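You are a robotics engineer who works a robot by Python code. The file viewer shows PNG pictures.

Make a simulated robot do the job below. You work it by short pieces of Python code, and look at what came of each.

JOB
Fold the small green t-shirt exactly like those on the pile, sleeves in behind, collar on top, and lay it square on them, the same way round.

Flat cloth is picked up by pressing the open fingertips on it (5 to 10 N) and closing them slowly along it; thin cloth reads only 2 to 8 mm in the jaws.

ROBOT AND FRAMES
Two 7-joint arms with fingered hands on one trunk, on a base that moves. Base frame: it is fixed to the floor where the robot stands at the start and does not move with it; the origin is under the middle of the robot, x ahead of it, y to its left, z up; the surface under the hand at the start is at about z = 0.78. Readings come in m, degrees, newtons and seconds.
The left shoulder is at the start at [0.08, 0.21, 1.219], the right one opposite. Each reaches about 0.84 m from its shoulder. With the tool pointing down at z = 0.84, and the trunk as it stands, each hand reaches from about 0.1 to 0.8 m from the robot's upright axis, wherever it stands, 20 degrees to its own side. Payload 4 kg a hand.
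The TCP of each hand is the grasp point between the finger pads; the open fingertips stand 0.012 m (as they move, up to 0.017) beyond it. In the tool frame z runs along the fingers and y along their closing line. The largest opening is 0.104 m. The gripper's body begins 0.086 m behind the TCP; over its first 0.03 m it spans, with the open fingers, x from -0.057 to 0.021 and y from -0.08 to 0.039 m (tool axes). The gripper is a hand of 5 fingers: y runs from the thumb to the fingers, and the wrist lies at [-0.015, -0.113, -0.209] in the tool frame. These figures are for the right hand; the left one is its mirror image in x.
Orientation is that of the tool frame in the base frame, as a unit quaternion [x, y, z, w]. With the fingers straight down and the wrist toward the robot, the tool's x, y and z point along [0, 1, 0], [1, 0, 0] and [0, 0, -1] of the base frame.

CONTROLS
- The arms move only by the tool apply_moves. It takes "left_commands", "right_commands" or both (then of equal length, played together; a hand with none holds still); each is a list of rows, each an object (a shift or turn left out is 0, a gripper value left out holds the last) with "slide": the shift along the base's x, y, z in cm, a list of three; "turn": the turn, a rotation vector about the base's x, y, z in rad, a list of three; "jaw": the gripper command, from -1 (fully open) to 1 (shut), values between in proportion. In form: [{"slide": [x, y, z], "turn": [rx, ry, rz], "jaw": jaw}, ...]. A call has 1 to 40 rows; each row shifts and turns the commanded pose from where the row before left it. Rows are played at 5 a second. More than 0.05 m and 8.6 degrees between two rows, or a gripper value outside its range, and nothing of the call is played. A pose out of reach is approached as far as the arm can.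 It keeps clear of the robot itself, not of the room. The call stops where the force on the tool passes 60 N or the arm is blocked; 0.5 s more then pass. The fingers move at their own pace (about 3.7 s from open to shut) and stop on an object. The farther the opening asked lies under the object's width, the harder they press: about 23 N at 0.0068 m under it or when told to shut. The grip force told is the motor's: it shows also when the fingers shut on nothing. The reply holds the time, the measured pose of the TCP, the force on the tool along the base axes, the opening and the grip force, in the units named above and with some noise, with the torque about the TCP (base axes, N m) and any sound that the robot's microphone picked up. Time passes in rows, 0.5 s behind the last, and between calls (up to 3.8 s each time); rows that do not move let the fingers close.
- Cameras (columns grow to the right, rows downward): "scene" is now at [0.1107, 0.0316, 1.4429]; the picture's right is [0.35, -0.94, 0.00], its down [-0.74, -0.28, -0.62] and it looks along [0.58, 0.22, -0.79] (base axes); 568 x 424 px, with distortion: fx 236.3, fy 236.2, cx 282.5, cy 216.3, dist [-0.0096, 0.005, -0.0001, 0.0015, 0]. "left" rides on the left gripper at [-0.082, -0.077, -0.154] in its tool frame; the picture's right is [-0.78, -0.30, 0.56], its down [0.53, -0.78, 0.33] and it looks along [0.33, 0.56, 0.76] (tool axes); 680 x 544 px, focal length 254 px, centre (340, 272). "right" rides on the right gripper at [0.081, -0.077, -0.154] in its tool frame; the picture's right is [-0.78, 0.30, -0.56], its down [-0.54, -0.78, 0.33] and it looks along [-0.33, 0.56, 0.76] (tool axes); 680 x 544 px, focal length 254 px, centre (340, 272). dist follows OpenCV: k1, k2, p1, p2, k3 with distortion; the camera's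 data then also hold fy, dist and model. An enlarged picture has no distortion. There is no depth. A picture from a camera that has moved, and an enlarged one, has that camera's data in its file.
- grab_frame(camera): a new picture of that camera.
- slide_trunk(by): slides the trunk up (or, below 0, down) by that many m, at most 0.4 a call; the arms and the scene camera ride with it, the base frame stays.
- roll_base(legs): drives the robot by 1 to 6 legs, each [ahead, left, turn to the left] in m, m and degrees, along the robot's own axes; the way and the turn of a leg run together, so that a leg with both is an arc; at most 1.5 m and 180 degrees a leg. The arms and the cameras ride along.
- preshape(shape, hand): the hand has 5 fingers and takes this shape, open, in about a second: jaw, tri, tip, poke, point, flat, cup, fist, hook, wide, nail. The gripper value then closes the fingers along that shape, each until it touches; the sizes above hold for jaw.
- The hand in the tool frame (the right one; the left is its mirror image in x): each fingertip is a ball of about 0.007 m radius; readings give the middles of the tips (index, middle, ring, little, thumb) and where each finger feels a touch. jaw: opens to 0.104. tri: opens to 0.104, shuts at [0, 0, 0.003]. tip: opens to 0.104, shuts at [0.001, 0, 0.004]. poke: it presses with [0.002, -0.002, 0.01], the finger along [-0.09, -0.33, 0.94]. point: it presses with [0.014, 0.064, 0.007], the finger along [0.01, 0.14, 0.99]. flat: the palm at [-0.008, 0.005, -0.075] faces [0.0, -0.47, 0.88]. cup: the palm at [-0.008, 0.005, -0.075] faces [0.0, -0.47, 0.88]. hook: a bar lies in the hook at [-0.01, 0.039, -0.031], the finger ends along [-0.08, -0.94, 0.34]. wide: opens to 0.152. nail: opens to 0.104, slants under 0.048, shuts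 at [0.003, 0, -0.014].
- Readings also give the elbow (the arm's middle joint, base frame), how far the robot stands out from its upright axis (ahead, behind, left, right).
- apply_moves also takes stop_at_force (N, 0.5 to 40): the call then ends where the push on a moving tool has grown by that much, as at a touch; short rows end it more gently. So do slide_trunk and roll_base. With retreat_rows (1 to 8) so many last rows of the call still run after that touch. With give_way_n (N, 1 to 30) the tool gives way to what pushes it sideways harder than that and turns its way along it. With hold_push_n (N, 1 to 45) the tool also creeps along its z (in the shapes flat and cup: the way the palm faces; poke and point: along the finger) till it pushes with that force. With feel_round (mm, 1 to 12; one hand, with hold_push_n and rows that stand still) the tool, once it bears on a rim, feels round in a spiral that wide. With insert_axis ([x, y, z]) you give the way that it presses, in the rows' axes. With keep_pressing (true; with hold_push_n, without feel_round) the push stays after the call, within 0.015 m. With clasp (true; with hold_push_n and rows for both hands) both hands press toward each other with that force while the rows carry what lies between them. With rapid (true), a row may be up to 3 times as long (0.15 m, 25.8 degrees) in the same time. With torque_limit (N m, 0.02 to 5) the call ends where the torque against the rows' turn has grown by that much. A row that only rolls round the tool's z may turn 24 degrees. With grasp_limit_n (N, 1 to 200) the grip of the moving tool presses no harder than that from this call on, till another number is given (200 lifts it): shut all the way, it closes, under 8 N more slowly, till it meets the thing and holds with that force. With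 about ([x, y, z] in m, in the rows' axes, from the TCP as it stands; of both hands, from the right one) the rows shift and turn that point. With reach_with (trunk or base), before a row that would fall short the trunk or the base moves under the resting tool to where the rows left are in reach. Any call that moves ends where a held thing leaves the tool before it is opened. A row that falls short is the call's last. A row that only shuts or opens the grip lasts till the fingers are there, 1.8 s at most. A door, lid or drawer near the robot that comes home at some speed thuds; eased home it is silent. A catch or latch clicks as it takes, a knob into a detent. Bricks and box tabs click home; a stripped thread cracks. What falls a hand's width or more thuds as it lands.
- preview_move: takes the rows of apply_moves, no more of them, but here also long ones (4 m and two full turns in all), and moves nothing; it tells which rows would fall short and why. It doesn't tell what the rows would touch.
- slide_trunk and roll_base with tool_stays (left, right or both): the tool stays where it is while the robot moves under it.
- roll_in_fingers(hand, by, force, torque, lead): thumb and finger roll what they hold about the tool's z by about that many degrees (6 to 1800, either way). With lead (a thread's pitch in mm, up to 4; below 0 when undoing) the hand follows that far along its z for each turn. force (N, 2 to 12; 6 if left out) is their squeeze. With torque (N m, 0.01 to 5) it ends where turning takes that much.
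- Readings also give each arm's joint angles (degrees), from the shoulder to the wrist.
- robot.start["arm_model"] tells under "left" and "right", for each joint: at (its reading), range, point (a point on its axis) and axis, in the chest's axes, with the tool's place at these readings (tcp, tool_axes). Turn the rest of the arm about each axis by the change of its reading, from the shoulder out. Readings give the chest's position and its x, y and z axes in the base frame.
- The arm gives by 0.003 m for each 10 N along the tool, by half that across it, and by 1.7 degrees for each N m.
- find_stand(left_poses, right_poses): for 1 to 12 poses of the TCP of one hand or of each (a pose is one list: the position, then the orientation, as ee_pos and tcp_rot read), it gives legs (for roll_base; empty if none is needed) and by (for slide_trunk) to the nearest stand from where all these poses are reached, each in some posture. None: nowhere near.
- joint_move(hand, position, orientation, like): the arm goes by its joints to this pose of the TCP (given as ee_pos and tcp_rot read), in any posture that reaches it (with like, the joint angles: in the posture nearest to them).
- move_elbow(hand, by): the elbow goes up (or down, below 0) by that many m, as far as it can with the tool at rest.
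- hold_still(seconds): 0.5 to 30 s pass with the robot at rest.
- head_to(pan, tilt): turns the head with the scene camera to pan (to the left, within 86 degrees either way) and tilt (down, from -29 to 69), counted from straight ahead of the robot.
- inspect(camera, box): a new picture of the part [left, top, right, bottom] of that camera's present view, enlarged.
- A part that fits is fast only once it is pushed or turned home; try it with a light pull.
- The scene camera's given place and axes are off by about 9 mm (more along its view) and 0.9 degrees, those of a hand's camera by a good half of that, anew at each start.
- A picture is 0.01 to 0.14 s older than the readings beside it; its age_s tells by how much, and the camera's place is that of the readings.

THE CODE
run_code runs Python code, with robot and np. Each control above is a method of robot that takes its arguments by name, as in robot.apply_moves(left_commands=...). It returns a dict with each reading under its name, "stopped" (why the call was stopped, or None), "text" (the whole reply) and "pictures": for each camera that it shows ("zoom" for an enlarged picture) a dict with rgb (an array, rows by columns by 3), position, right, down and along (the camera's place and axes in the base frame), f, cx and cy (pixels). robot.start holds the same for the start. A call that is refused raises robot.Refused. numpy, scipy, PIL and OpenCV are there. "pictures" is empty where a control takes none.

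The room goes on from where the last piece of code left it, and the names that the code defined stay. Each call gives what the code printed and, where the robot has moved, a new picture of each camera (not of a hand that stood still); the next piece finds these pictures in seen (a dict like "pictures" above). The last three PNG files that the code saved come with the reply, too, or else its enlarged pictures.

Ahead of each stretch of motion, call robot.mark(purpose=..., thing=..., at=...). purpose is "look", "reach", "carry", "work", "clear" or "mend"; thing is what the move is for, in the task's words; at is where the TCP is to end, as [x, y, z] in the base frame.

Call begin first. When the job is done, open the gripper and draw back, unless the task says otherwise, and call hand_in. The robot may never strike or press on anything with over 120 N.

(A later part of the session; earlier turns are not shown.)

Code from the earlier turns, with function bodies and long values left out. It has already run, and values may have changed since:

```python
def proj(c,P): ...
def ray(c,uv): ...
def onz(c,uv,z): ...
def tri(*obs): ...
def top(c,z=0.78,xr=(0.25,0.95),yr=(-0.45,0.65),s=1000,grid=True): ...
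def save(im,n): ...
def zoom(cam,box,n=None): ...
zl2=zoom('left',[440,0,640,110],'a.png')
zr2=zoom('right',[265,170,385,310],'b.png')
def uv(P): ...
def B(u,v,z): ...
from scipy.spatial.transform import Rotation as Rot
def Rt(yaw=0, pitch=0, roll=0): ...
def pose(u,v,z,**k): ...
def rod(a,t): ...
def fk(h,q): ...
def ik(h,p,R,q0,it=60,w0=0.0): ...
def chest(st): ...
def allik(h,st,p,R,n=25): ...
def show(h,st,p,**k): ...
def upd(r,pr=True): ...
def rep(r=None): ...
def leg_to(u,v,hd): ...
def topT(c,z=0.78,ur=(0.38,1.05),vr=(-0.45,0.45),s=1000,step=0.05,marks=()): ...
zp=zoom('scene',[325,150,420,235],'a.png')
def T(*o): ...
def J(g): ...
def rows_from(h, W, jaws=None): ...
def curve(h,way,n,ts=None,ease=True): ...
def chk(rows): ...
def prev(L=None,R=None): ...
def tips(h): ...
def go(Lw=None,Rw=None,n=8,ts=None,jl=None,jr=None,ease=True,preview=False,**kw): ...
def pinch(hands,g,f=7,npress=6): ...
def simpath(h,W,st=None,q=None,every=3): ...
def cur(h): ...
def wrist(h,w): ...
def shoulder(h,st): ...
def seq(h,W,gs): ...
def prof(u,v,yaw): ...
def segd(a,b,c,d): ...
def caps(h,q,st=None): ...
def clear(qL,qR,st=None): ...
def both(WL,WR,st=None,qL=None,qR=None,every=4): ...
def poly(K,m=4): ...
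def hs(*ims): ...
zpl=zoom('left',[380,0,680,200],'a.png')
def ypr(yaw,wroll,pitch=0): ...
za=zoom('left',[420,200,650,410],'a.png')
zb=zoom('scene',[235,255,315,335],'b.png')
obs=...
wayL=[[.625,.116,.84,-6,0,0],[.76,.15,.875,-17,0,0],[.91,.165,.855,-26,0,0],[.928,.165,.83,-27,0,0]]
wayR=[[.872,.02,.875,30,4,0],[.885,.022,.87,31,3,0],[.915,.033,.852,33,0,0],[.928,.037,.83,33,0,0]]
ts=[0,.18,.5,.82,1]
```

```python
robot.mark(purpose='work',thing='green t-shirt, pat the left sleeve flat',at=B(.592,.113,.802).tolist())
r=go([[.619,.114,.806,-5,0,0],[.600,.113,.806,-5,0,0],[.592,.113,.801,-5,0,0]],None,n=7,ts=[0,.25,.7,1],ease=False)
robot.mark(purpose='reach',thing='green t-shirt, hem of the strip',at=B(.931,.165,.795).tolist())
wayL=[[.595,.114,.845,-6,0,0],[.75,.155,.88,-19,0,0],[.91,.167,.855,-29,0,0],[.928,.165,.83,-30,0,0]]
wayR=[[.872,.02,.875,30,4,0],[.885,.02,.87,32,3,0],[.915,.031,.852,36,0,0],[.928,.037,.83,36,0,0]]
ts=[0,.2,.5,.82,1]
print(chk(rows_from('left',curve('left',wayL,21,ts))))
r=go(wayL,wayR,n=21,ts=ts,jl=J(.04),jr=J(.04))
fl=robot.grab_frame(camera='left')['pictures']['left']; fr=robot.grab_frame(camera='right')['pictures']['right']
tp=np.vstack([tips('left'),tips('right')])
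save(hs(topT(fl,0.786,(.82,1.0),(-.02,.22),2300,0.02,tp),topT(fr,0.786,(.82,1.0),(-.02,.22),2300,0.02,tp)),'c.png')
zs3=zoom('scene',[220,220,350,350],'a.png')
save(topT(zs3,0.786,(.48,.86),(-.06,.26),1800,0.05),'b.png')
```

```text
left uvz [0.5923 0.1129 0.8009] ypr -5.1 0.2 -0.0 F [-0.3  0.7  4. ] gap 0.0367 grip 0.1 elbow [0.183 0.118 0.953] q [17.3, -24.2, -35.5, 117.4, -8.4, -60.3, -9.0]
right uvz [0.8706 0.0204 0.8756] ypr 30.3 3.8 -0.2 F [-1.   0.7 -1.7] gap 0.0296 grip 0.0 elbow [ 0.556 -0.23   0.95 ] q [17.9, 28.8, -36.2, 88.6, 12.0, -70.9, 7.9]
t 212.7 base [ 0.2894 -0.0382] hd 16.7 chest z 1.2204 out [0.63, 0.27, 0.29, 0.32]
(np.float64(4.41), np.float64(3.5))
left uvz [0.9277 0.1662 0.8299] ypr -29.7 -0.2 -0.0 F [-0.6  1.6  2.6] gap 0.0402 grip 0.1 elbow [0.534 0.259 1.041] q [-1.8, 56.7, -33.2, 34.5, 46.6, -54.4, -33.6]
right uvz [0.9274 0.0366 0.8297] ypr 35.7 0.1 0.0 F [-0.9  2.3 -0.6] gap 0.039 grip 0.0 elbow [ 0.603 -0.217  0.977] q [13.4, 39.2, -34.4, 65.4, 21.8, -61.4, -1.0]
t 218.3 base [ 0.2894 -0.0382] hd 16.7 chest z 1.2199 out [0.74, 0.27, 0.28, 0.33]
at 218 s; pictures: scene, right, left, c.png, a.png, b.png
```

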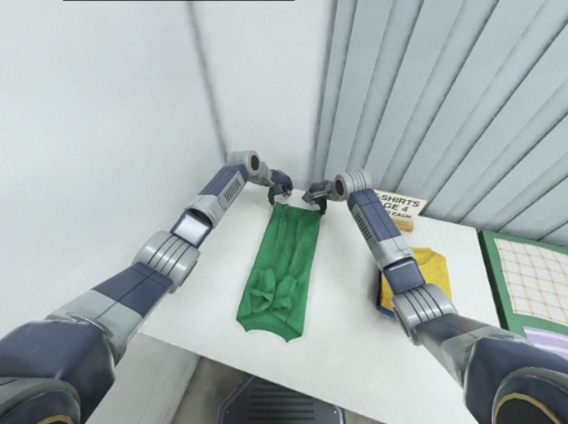

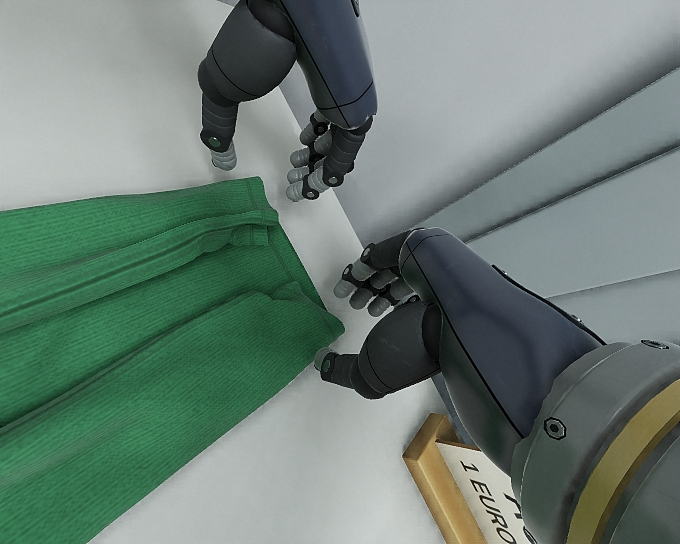

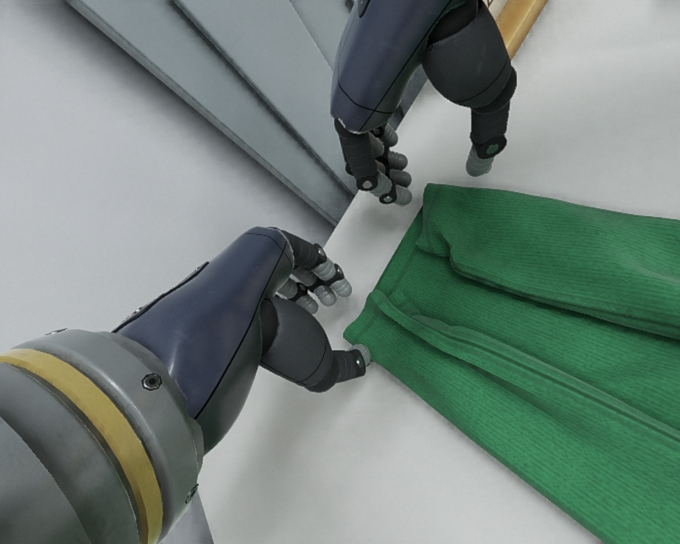

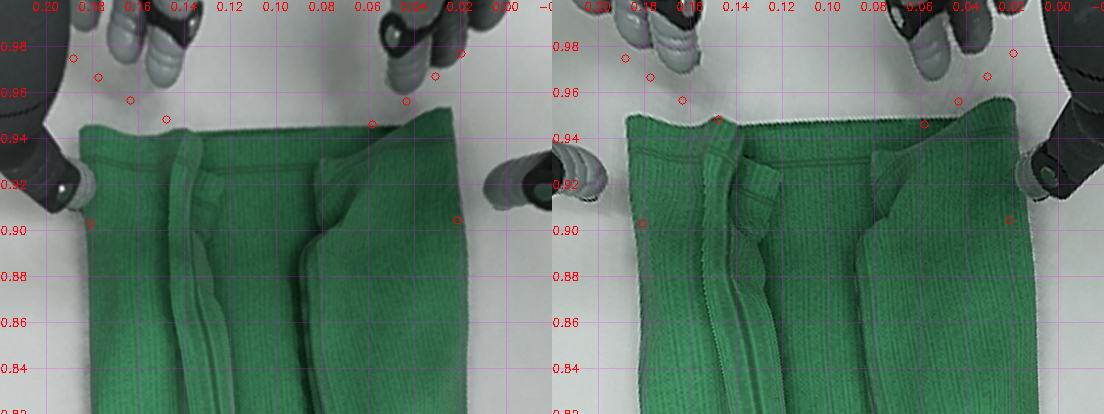

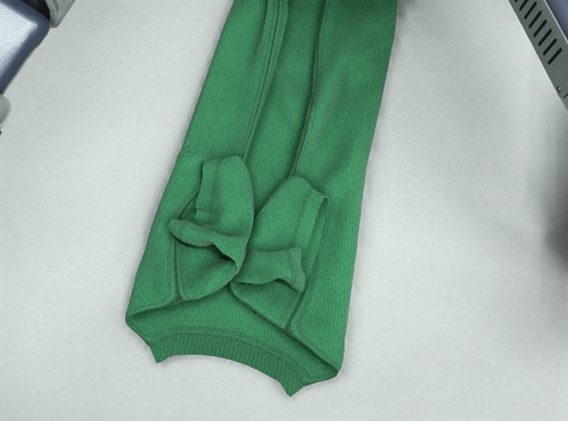

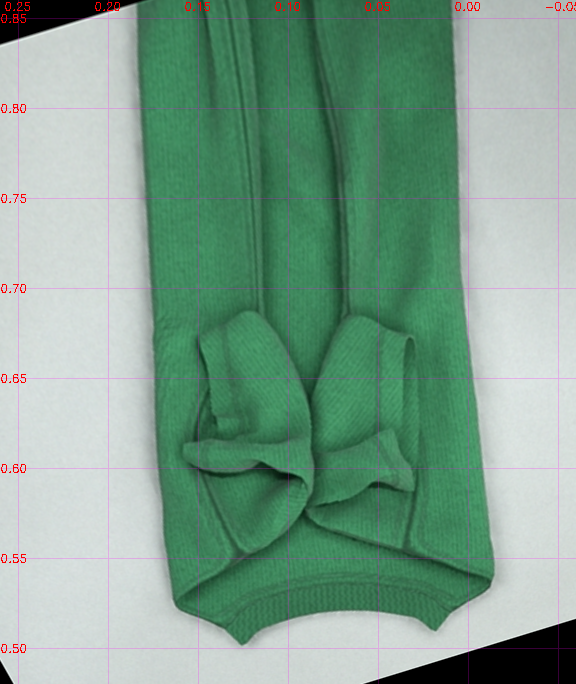

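```python
pL=[.927,.159,.80,-30,0,0]; pR=[.929,.044,.80,36,0,0]
def wp(yaw,wpitch):   # yaw, then a tilt about the table's v axis (fingers point ahead)
    R=Rot.from_euler('y',-wpitch,degrees=True)*Rot.from_euler('z',yaw,degrees=True)
    y,p,r=R.as_euler('ZYX',degrees=True); return [y,-p,r]
ax=np.radians(3.3)
def pair(u,z,wpitch,vc=None,half=.0585,tilt=ax,yaw=33):
    if vc is None: vc=0.1015+(u-.928)*np.tan(ax)
    t=np.degrees(tilt)
    return [u-half*np.sin(tilt),vc+half*np.cos(tilt),z]+wp(t-yaw,wpitch),[u+half*np.sin(tilt),vc-half*np.cos(tilt),z]+wp(t+yaw,wpitch)
K=[pair(.918,.835,3),pair(.865,.905,10),pair(.79,.955,18),pair(.73,.965,22)]
wayL=[k[0] for k in K]; wayR=[k[1] for k in K]
qL,qR=both(poly([cur('left'),pL]+wayL,2),poly([cur('right'),pR]+wayR,2),every=2)
prev(rows_from('left',[pL]+wayL),rows_from('right',[pR]+wayR))
print('roll back')
stA=np.array([.2894,-.0382,16.7,1.22]); stB=np.array([.10,-.06,8,1.22])
for s in np.linspace(0,1,11)[1:]:
    a=simpath('left',[np.array(wayL[-1])],stA+(stB-stA)*s,qL,0); b=simpath('right',[np.array(wayR[-1])],stA+(stB-stA)*s,qR,0); qL,qR=a[0][0],b[0][0]
print(qL.round(0),a[0][1],qR.round(0),b[0][1],clear(qL,qR,stB))
K2=[K[-1],pair(.65,.945,28),pair(.585,.885,34),pair(.555,.82,38),pair(.55,.87,30),pair(.715,.86,0),pair(.715,.80,-6)]
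both(poly([k[0] for k in K2],2),poly([k[1] for k in K2],2),stB,qL,qR,every=2)
```

```text
1 L [  0.93   0.16   0.8  -30.     0.     0.  ] [ -4.  56. -32.  28.  49. -49. -38.] [0.54 0.25 1.04] 0.000 
   R [ 0.93  0.04  0.8  36.    0.    0.  ] [ 11.  39. -35.  59.  22. -56.  -1.] [ 0.61 -0.21  0.98] 0.000 (np.float64(0.007), 'cam', 'cam', 'wall', np.float64(0.149))
3 L [  0.91   0.16   0.84 -29.73   2.61   1.49] [  1.  51. -34.  45.  44. -54. -31.] [0.51 0.26 1.02] 0.000 
   R [ 0.92  0.04  0.84 36.34  2.42 -1.78] [ 13.  37. -35.  68.  19. -60.   0.] [ 0.6  -0.22  0.97] 0.000 (np.float64(0.009), 'cam', 'cam', 'wall', np.float64(0.132))
5 L [  0.86   0.16   0.9  -30.08   8.68   4.99] [ 11.  41. -37.  76.  36. -64. -22.] [0.46 0.28 0.98] 0.000 
   R [ 0.87  0.04  0.9  36.72  8.04 -5.96] [ 16.  30. -38.  92.   9. -71.   5.] [ 0.57 -0.23  0.95] 0.000 (np.float64(0.009), 'cam', 'cam', 'wall', np.float64(0.115))
7 L [  0.79   0.15   0.96 -30.95  15.57   9.15] [ 20.  28. -39. 103.  30. -71. -22.] [0.4  0.27 0.95] 0.000 
   R [  0.79   0.04   0.96  37.68  14.42 -10.89] [ 16.  20. -43. 113.  -4. -78.   8.] [ 0.52 -0.23  0.93] 0.000 (np.float64(0.009), 'cam', 'cam', 'wall', np.float64(0.126))
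9 L [  0.73   0.15   0.96 -31.6   18.99  11.32] [ 27.  14. -40. 118.  27. -73. -27.] [0.34 0.23 0.93] 0.000 
   R [  0.73   0.03   0.96  38.39  17.57 -13.45] [ 14.   9. -49. 124. -18. -79.   8.] [ 0.46 -0.23  0.92] 0.000 (np.float64(0.009), 'cam', 'cam', 'wall', np.float64(0.162))
L (np.float64(9.02), np.float64(8.0))
R (np.float64(9.02), np.float64(8.0))
every row is in reach
roll back
[ 22.  41. -33.  81.  37. -59. -28.] [0.3018 0.2573 0.9827] [  4.  45. -41.  79.   8. -61.   9.] [ 0.4075 -0.2569  0.9965] (np.float64(0.009), 'cam', 'cam', 'wall', np.float64(0.139))
1 L [  0.65   0.14   0.94 -32.86  24.07  14.76] [ 31.  20. -36. 101.  33. -57. -35.] [0.21 0.22 0.93] 0.000 
   R [  0.65   0.03   0.94  39.76  22.23 -17.47] [  7.  28. -47.  97.  -9. -61.  13.] [ 0.33 -0.27  0.95] 0.000 (np.float64(0.009), 'cam', 'cam', 'wall', np.float64(0.173))
3 L [  0.58   0.14   0.88 -34.53  29.06  18.48] [ 41.  -5. -35. 107.  42. -48. -65.] [0.11 0.13 0.92] 0.000 
   R [  0.59   0.02   0.88  41.54  26.79 -21.77] [ 12.   5. -53. 101. -32. -46.  17.] [ 0.22 -0.28  0.92] 0.000 (np.float64(0.009), 'cam', 'cam', 'wall', np.float64(0.196))
5 L [  0.55   0.14   0.82 -35.9   32.33  21.16] [ 43. -16. -27.  99.  62. -43. -97.] [0.08 0.08 0.94] 0.000 
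   R [  0.56   0.02   0.82  42.99  29.75 -24.82] [ 15.  -9. -52.  93. -57. -28.  32.] [ 0.15 -0.27  0.92] 0.000 (np.float64(0.009), 'cam', 'cam', 'wall', np.float64(0.207))
7 L [  0.55   0.14   0.87 -33.37  25.74  15.96] [ 42. -12. -32. 111.  40. -53. -68.] [0.09 0.1  0.93] 0.000 
   R [  0.55   0.02   0.87  40.31  23.76 -18.87] [ 13.  -1. -54. 104. -32. -47.  15.] [ 0.19 -0.27  0.92] 0.000 (np.float64(0.009), 'cam', 'cam', 'wall', np.float64(0.199))
9 L [  0.71   0.15   0.86 -29.7   -0.     0.  ] [ 19.  47. -40.  60.  44. -64. -25.] [0.33 0.26 1.01] 0.000 
   R [ 0.72  0.03  0.86 36.3  -0.    0.  ] [  3.  49. -43.  59.  28. -61.   6.] [ 0.42 -0.25  1.01] 0.000 (np.float64(0.009), 'cam', 'cam', 'wall', np.float64(0.133))
11 L [  0.71   0.15   0.8  -29.84  -5.21  -2.98] [ 14.  49. -40.  45.  47. -60. -29.] [0.34 0.25 1.01] 0.000 
   R [ 0.72  0.03  0.8  36.45 -4.83  3.56] [ -1.  50. -42.  45.  34. -55.   1.] [ 0.43 -0.24  1.01] 0.000 (np.float64(0.009), 'cam', 'cam', 'wall', np.float64(0.146))
at 218 s; pictures: scene
```

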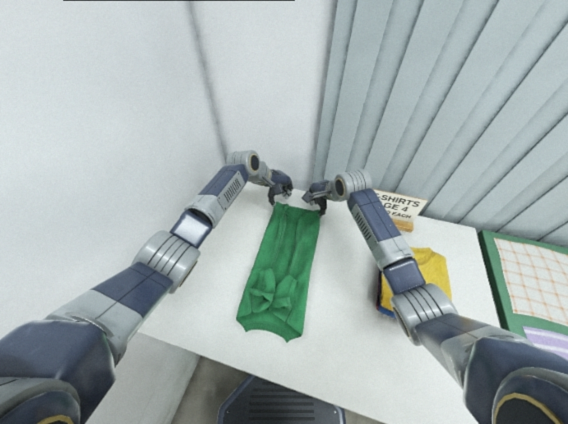

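```python
import inspect as _i
print(cur('left'),cur('right'))
print(wayL,wayR)
sc=robot.grab_frame(camera='scene')['pictures']['scene']
from PIL import Image
Image.fromarray(sc['rgb']).resize((1136,848),Image.LANCZOS).save('sc.png')
```

```text
[  0.9277   0.1662   0.8299 -29.6856  -0.1603  -0.0241] [ 0.9274  0.0366  0.8297 35.7114  0.107   0.0408]
[[np.float64(0.9146325044228654), np.float64(0.15932639989980033), 0.835, np.float64(-29.733828514984502), np.float64(2.605602018625816), np.float64(1.4874016023878485)], [np.float64(0.8616325044228653), np.float64(0.15627043912756255), 0.905, np.float64(-30.078955606148817), np.float64(8.67539328040215), np.float64(4.992839332600316)], [np.float64(0.7866325044228654), np.float64(0.15194596633666005), 0.955, np.float64(-30.952947645480084), np.float64(15.570382255024363), np.float64(9.1452558762288)], [np.float64(0.7266325044228653), np.float64(0.14848638810393805), 0.965, np.float64(-31.599220712640733), np.float64(18.989513263599815), np.float64(11.319754829941363)]] [[np.float64(0.9213674955771347), np.float64(0.042520407355959015), 0.835, np.float64(36.3374977427589), np.float64(2.41739739741162), np.float64(-1.7770942809230537)], [np.float64(0.8683674955771347), np.float64(0.039464446583721245), 0.905, np.float64(36.71944151967201), np.float64(8.044835944178157), np.float64(-5.959402233577817)], [np.float64(0.7933674955771347), np.float64(0.03513997379281874), 0.955, np.float64(37.681628981642696), np.float64(14.421039089199386), np.float64(-10.888237156470733)], [np.float64(0.7333674955771347), np.float64(0.031680395560096726), 0.965, np.float64(38.388466456315186), np.float64(17.572120832789327), np.float64(-13.451780932887187)]]
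at 218 s; pictures: sc.png
```

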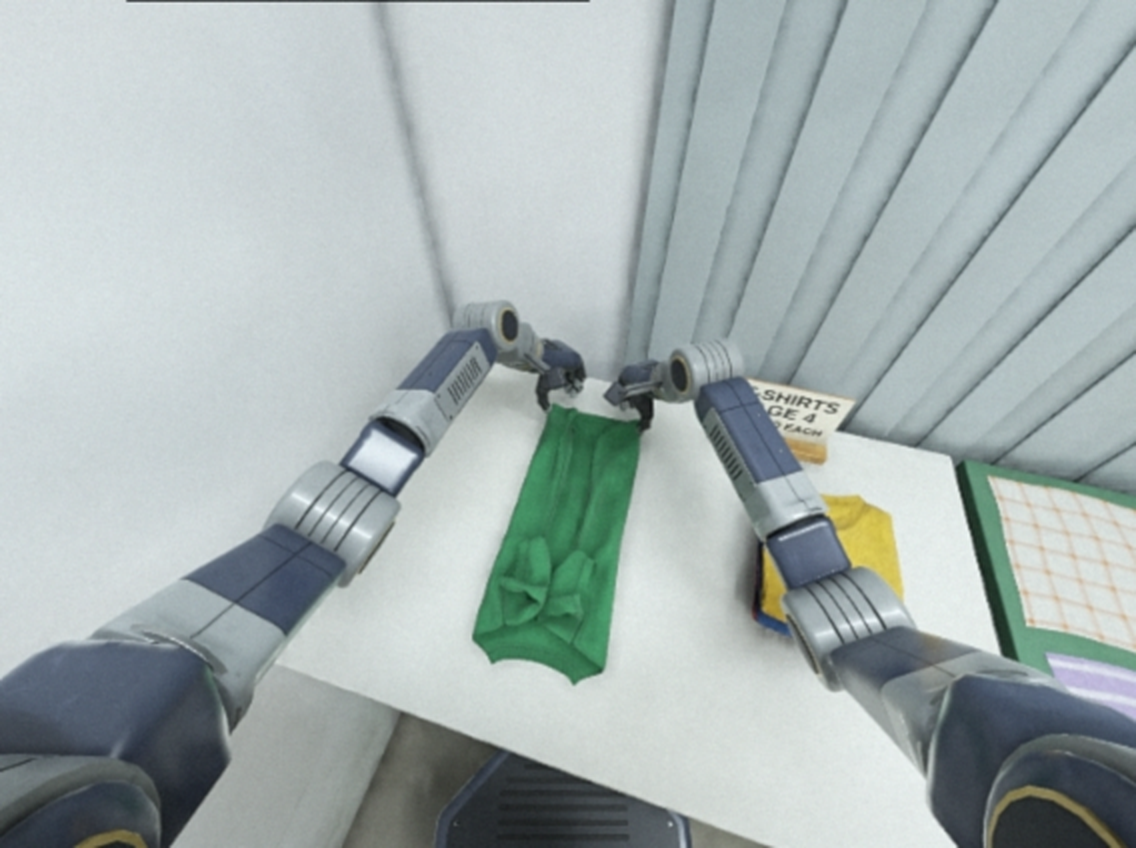

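```python
L_=robot.grab_frame(camera='left')['pictures']['left'];R_=robot.grab_frame(camera='right')['pictures']['right']
save(hs([L_['rgb'],R_['rgb']]) if True else None,'h.png')
save(hs([topT(c,0.785,(0.45,1.03),(-0.1,0.28),1400) for c in (sc,L_,R_)]),'t.png')
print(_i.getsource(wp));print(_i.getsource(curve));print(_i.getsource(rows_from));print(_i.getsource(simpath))
print(tips('left').round(3),tips('right').round(3))
```

```text
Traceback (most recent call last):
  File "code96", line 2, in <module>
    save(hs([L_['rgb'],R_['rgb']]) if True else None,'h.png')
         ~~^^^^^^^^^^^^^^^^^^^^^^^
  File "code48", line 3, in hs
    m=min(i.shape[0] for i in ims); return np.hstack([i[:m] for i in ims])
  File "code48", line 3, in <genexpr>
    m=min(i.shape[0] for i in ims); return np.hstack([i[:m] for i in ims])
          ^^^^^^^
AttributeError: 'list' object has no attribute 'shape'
at 218 s; pictures: none, as the robot has not moved
```

```python
save(hs(L_['rgb'],R_['rgb']),'h.png')
save(hs(*[topT(c,0.785,(0.45,1.03),(-0.1,0.28),1400) for c in (sc,L_,R_)]),'t.png')
print(tips('left').round(3),tips('right').round(3))
```

```text
[[0.948 0.148 0.825]
 [0.956 0.163 0.825]
 [0.966 0.177 0.829]
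 [0.974 0.188 0.841]
 [0.903 0.181 0.828]] [[0.946 0.058 0.826]
 [0.956 0.043 0.826]
 [0.967 0.03  0.83 ]
 [0.977 0.019 0.843]
 [0.904 0.021 0.826]]
at 218 s; pictures: h.png, t.png
```

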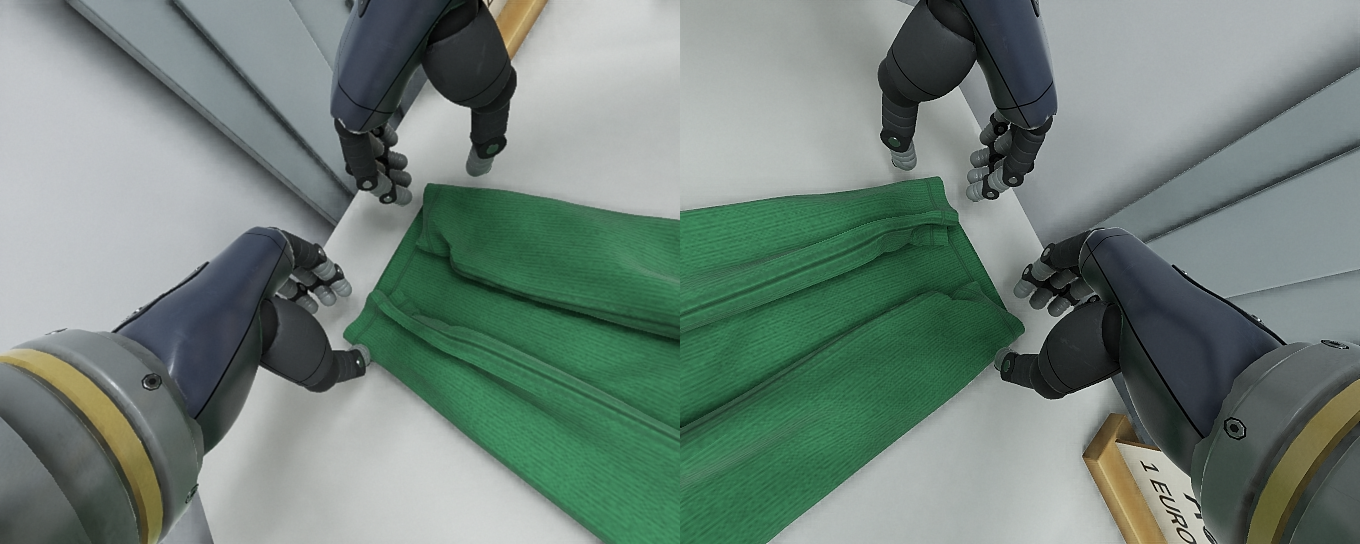

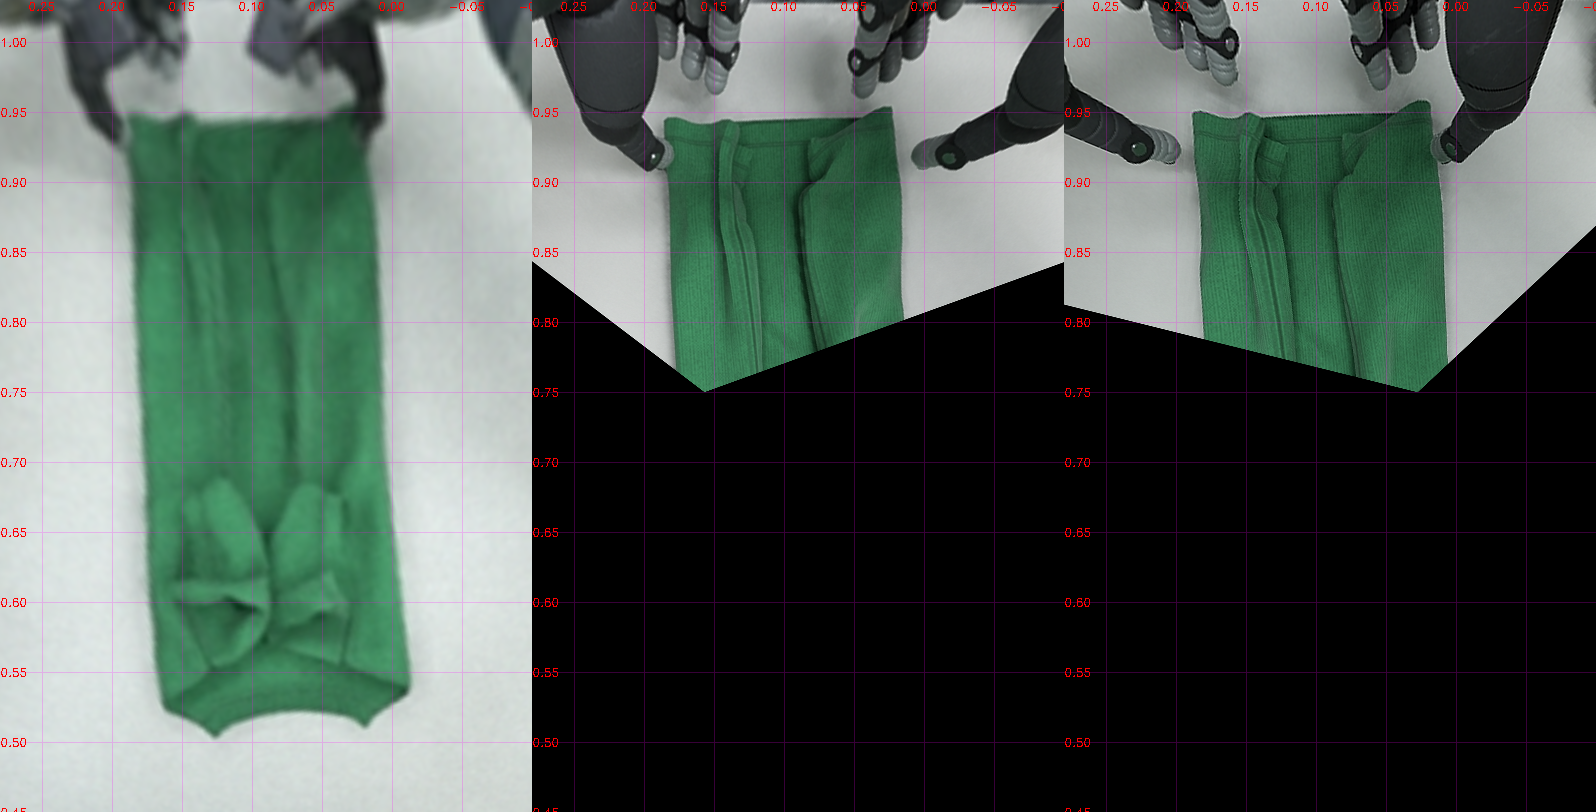

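```python
pL=[.927,.159,.80,-30,0,0]; pR=[.929,.044,.80,36,0,0]
robot.mark(purpose='reach',thing='hem of the green t-shirt',at=B(*pL[:3]).tolist())
go([pL],[pR],n=4)
r=pinch(('left','right'),0.04,f=7,npress=4)
rep()
print(cur('left'),cur('right'))
```

```text
left uvz [0.927  0.1593 0.7997] ypr -30.3 -0.0 0.3 F [-1.6 -0.   3.1] gap 0.0402 grip 0.0 elbow [0.533 0.25  1.037] q [-3.9, 55.7, -32.3, 29.5, 47.8, -49.6, -37.2]
right uvz [0.9293 0.0446 0.7998] ypr 36.2 -0.0 0.1 F [-0.2  1.9 -0.1] gap 0.039 grip 0.2 elbow [ 0.601 -0.211  0.976] q [11.6, 38.9, -34.5, 59.7, 22.0, -55.9, -1.9]
t 219.6 base [ 0.2894 -0.0382] hd 16.7 chest z 1.2199 out [0.74, 0.27, 0.28, 0.32]
left uvz [0.9273 0.1582 0.7924] ypr -30.3 0.4 0.3 F [-1.7  0.9  7.2] gap 0.0097 grip 12.4 elbow [0.536 0.246 1.038] q [-4.9, 56.0, -31.5, 26.8, 48.8, -47.9, -39.1]
right uvz [0.9303 0.0459 0.793 ] ypr 36.3 0.6 0.2 F [-1.2  2.7  6.7] gap 0.0094 grip 11.8 elbow [ 0.602 -0.21   0.975] q [11.2, 38.7, -34.3, 58.1, 22.3, -53.8, -2.5]
t 225.3 base [ 0.2894 -0.0382] hd 16.7 chest z 1.2199 out [0.73, 0.27, 0.28, 0.32]
left uvz [0.9273 0.1582 0.7924] ypr -30.3 0.4 0.3 F [-1.7  0.9  7.2] gap 0.0097 grip 12.4 elbow [0.536 0.246 1.038] q [-4.9, 56.0, -31.5, 26.8, 48.8, -47.9, -39.1]
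right uvz [0.9303 0.0459 0.793 ] ypr 36.3 0.6 0.2 F [-1.2  2.7  6.7] gap 0.0094 grip 11.8 elbow [ 0.602 -0.21   0.975] q [11.2, 38.7, -34.3, 58.1, 22.3, -53.8, -2.5]
t 225.3 base [ 0.2894 -0.0382] hd 16.7 chest z 1.2199 out [0.73, 0.27, 0.28, 0.32]
[  0.9273   0.1582   0.7924 -30.2597   0.3631   0.3025] [ 0.9303  0.0459  0.793  36.2866  0.644   0.2415]
at 225 s; pictures: scene, right, left
```

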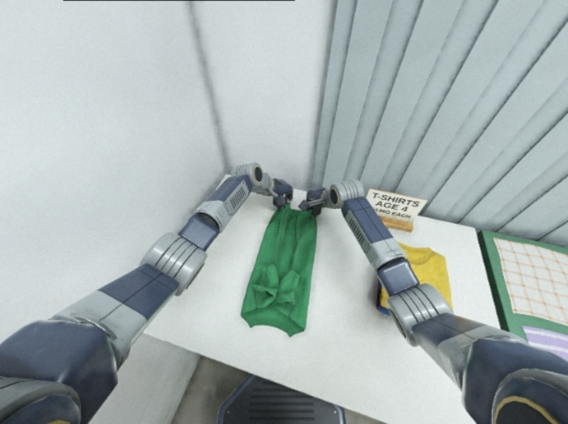

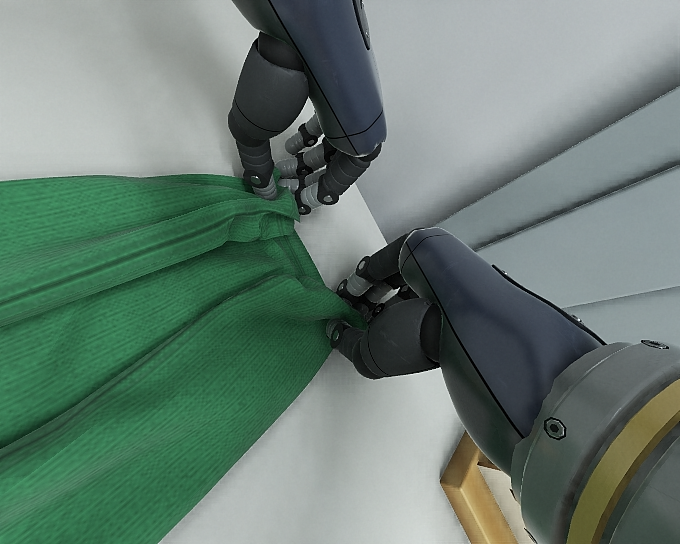

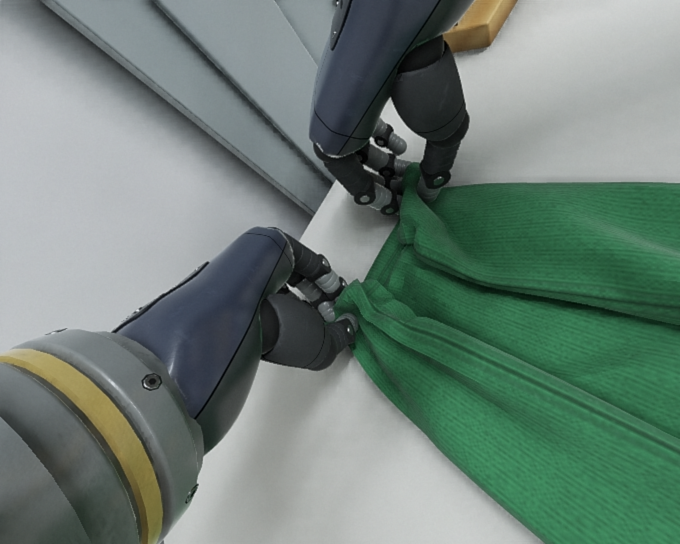

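```python
z1=zoom('scene',[215,185,345,345])
a=topT(z1,0.785,(0.45,1.0),(-0.1,0.28),1400)
robot.mark(purpose='work',thing='fold the hem of the green t-shirt up to the collar',at=B(*wayL[-1][:3]).tolist())
go(wayL,wayR,n=13)
z2=zoom('scene',[195,165,365,355])
b=topT(z2,0.785,(0.45,1.0),(-0.1,0.28),1400)
save(hs(a,b),'t.png'); save(z2['rgb'],'z.png')
```

```text
left uvz [0.7254 0.1498 0.9627] ypr -31.6 18.5 11.0 F [-0.8  1.   3.2] gap 0.0066 grip 12.0 elbow [0.338 0.23  0.925] q [22.9, 13.6, -36.3, 117.4, 26.6, -73.7, -28.1]
right uvz [0.7327 0.0309 0.9605] ypr 37.9 17.0 -13.4 F [ 1.4  1.3 -0.9] gap 0.009 grip 12.3 elbow [ 0.452 -0.228  0.921] q [11.5, 7.4, -45.4, 124.2, -18.0, -78.7, 7.6]
t 228.5 base [ 0.2894 -0.0382] hd 16.7 chest z 1.2199 out [0.52, 0.27, 0.3, 0.3]
at 229 s; pictures: scene, right, left, t.png, z.png
```

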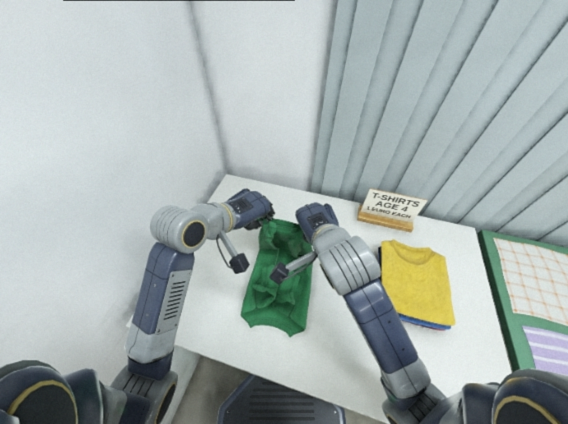

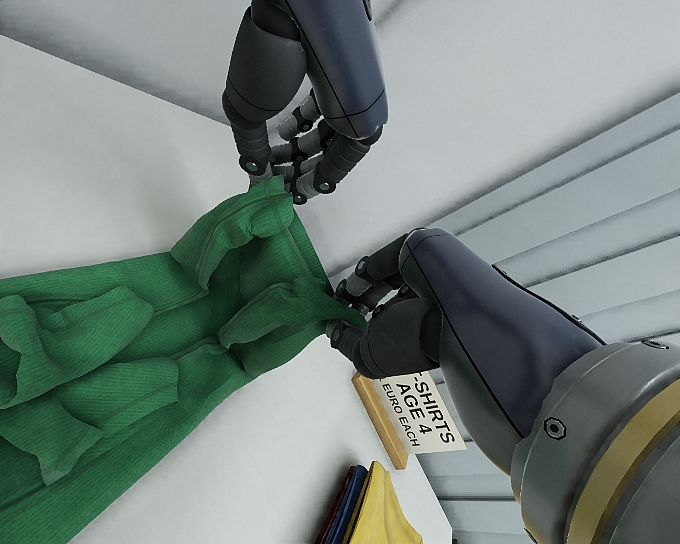

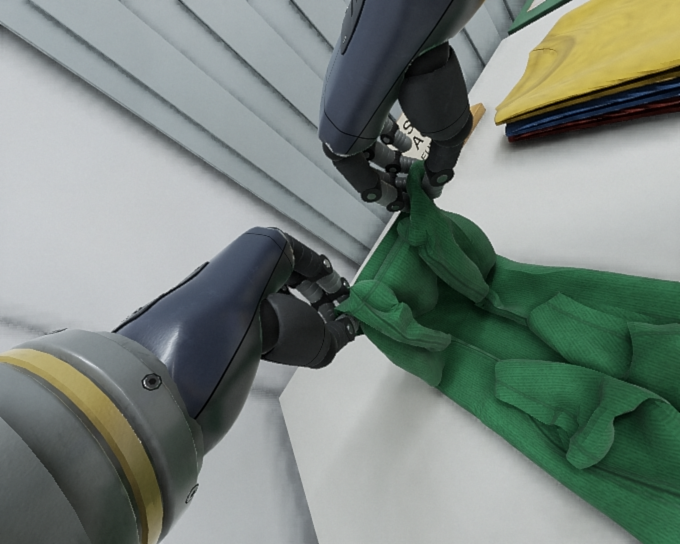

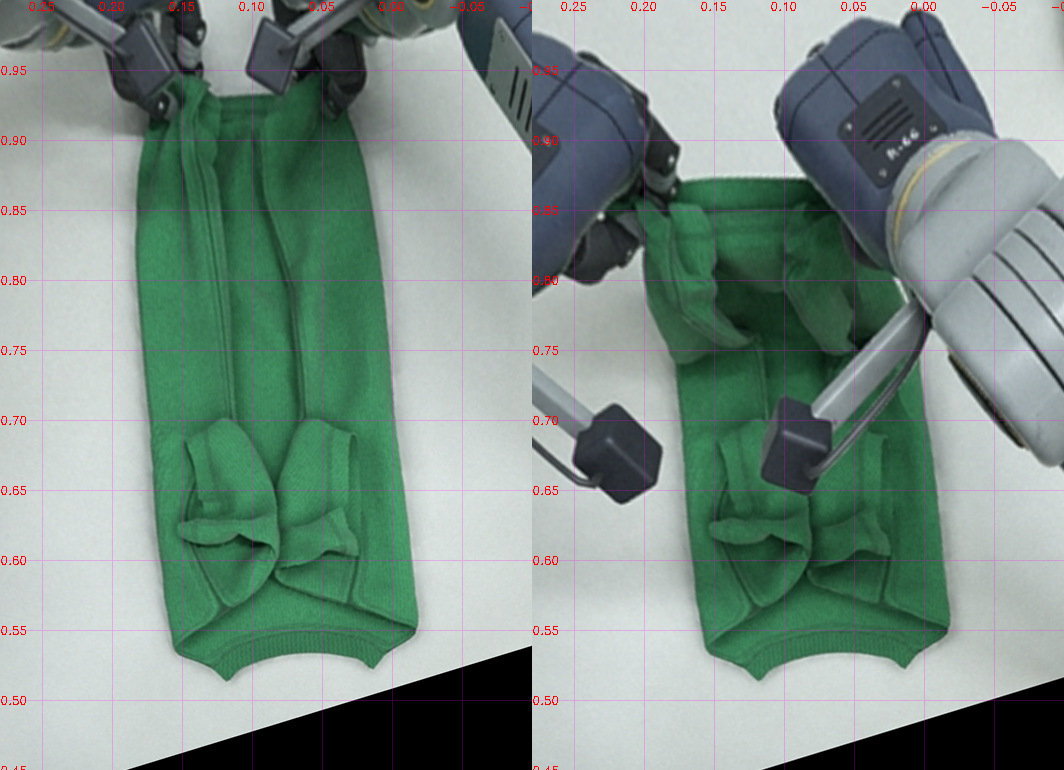

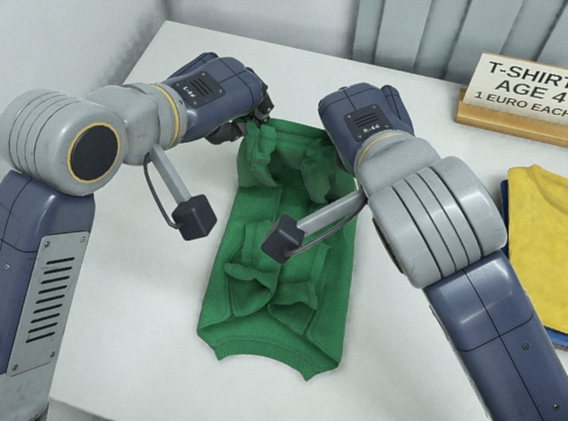

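```python
ax2=np.radians(4.6)
def pair2(u,z,p,half=.0605,yaw=33): return pair(u,z,p,vc=0.0695+(u-.5425)*np.tan(ax2),half=half,tilt=ax2,yaw=yaw)
robot.mark(purpose='work',thing='fold the hem of the green t-shirt up to the collar',at=B(*pair2(.56,.82,38)[0][:3]).tolist())
r=upd(robot.roll_base(legs=[leg_to(.10,-.06,8)],tool_stays='both'))
print(r['stopped'])
K2=[pair2(.65,.945,28),pair2(.59,.89,34),pair2(.565,.835,38)]
wL=[k[0] for k in K2];wR=[k[1] for k in K2]
print(go(wL,wR,n=12,preview=True))
both(curve('left',wL,12),curve('right',wR,12))
```

```text
left uvz [0.7282 0.1514 0.9623] ypr -31.3 18.7 11.1 F [0.1 0.6 1.7] gap 0.0066 grip 12.1 elbow [0.301 0.252 0.978] q [20.0, 39.7, -30.7, 81.8, 35.5, -60.4, -28.2]
right uvz [0.7349 0.033  0.9592] ypr 38.0 16.9 -13.6 F [-1.8  0.5 -1.2] gap 0.009 grip 12.0 elbow [ 0.405 -0.251  0.991] q [2.9, 43.1, -39.1, 80.1, 6.5, -61.9, 8.4]
t 233.1 base [ 0.0975 -0.0607] hd 8.1 chest z 1.22 out [0.69, 0.27, 0.34, 0.3]
None
L (np.float64(2.95), np.float64(2.2))
R (np.float64(2.95), np.float64(2.2))
every row is in reach
None
3 L [  0.66   0.14   0.95 -31.44  23.51  13.66] [ 26.  22. -33. 100.  31. -58. -32.] [0.22 0.22 0.94] 0.000 
   R [  0.67   0.02   0.95  40.7   21.07 -17.26] [  7.  28. -44.  97.  -5. -62.   8.] [ 0.34 -0.27  0.95] 0.000 (np.float64(0.013), 'cam', 'cam', 'wall', np.float64(0.174))
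7 L [  0.58   0.13   0.88 -33.35  30.1   18.27] [ 36.  -8. -30. 107.  42. -45. -66.] [0.1  0.12 0.93] 0.000 
   R [  0.59   0.01   0.88  43.15  26.86 -22.95] [ 13.   0. -49. 103. -31. -41.  11.] [ 0.2  -0.27  0.92] 0.000 (np.float64(0.013), 'cam', 'cam', 'wall', np.float64(0.206))
11 L [  0.56   0.13   0.83 -34.46  32.79  20.38] [ 35. -15. -25. 102.  58. -39. -89.] [0.08 0.1  0.94] 0.000 
   R [  0.57   0.01   0.83  44.34  29.19 -25.49] [ 15.  -9. -48.  97. -47. -27.  20.] [ 0.15 -0.27  0.93] 0.000 (np.float64(0.013), 'cam', 'cam', 'wall', np.float64(0.213))
at 233 s; pictures: scene
```

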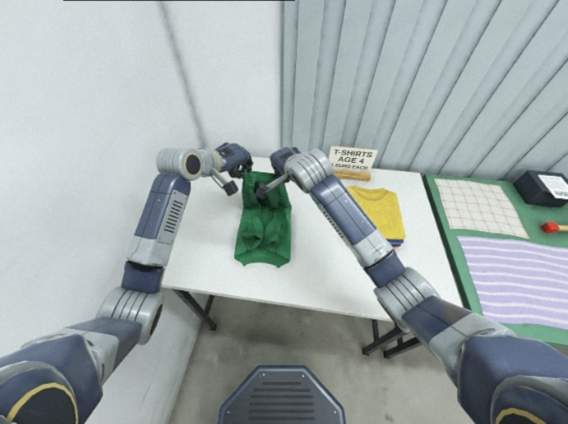

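```python
K2=[pair2(.655,.943,28),pair2(.595,.89,33),pair2(.567,.84,36)]
wL=[k[0] for k in K2];wR=[k[1] for k in K2]
go(wL,wR,n=12)
z2=zoom('scene',[205,165,325,285])
L_=robot.grab_frame(camera='left')['pictures']['left'];R_=robot.grab_frame(camera='right')['pictures']['right']
save(hs(*[topT(c,0.79,(0.45,0.85),(-0.1,0.25),1400) for c in (z2,L_,R_)]),'t.png'); save(z2['rgb'],'z.png')
```

```text
left uvz [0.5615 0.1313 0.8406] ypr -33.7 31.1 19.0 F [-0.1  0.8  2.6] gap 0.0062 grip 12.0 elbow [0.077 0.106 0.933] q [32.5, -13.8, -24.2, 103.2, 52.1, -39.8, -81.1]
right uvz [0.5716 0.0104 0.8403] ypr 43.6 27.7 -23.5 F [-0.8  3.5 -2. ] gap 0.009 grip 12.2 elbow [ 0.158 -0.268  0.924] q [11.5, -7.3, -45.2, 98.8, -39.2, -30.7, 14.6]
t 236.7 base [ 0.0976 -0.0607] hd 8.1 chest z 1.22 out [0.52, 0.27, 0.3, 0.29]
at 237 s; pictures: scene, right, left, t.png, z.png
```

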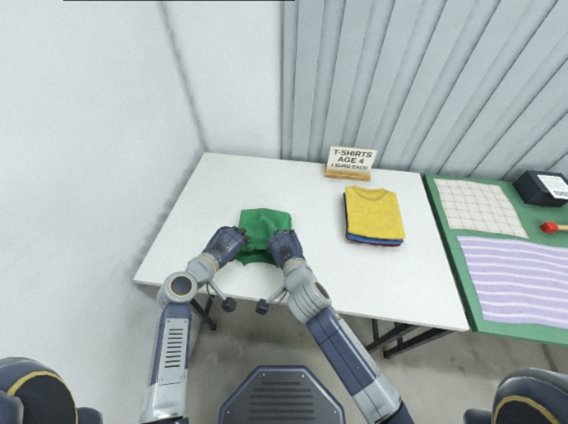

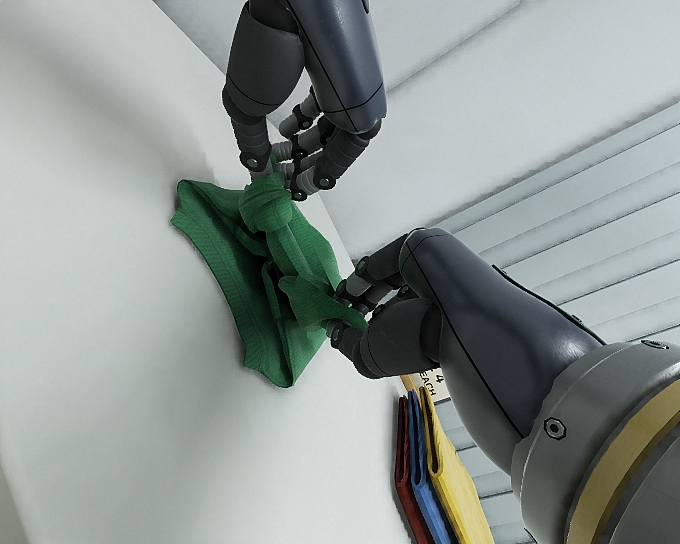

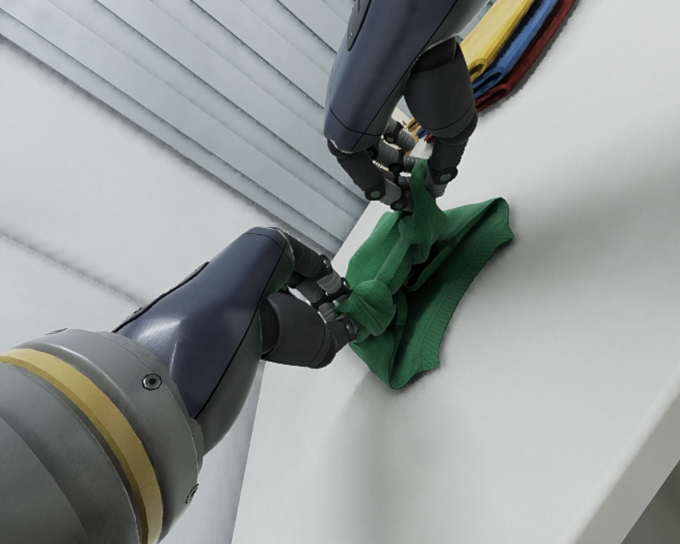

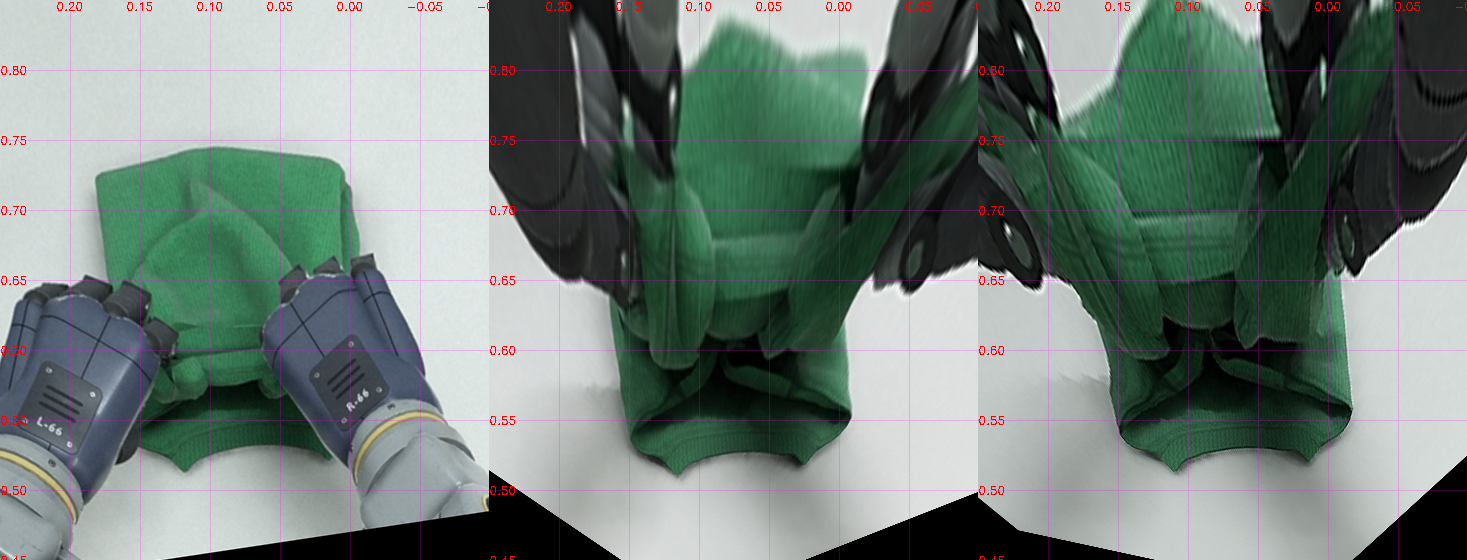

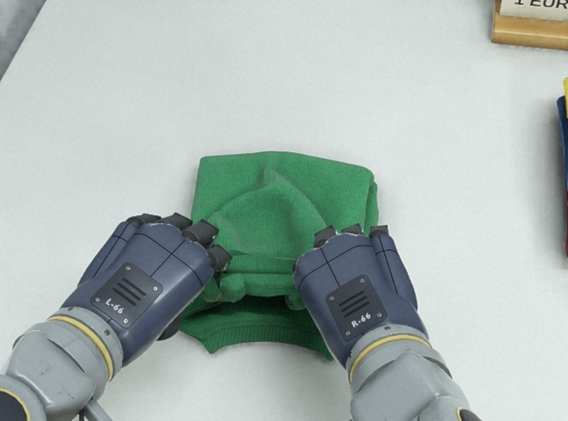

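```python
zl=zoom('left',[300,150,540,410]);zr=zoom('right',[150,150,390,410])
save(hs(zl['rgb'],zr['rgb']),'h.png')
zs=zoom('scene',[225,195,305,275],'z.png')
print(zl['rgb'].shape,zs['rgb'].shape)
print(tips('left').round(3),tips('right').round(3))
```

```text
(544, 680, 3) (421, 568, 3)
[[0.569 0.12  0.842]
 [0.574 0.138 0.845]
 [0.576 0.153 0.852]
 [0.576 0.165 0.866]
 [0.559 0.132 0.839]] [[ 0.577  0.022  0.84 ]
 [ 0.586  0.007  0.847]
 [ 0.59  -0.008  0.853]
 [ 0.592 -0.018  0.87 ]
 [ 0.568  0.008  0.837]]
at 237 s; pictures: h.png, z.png
```

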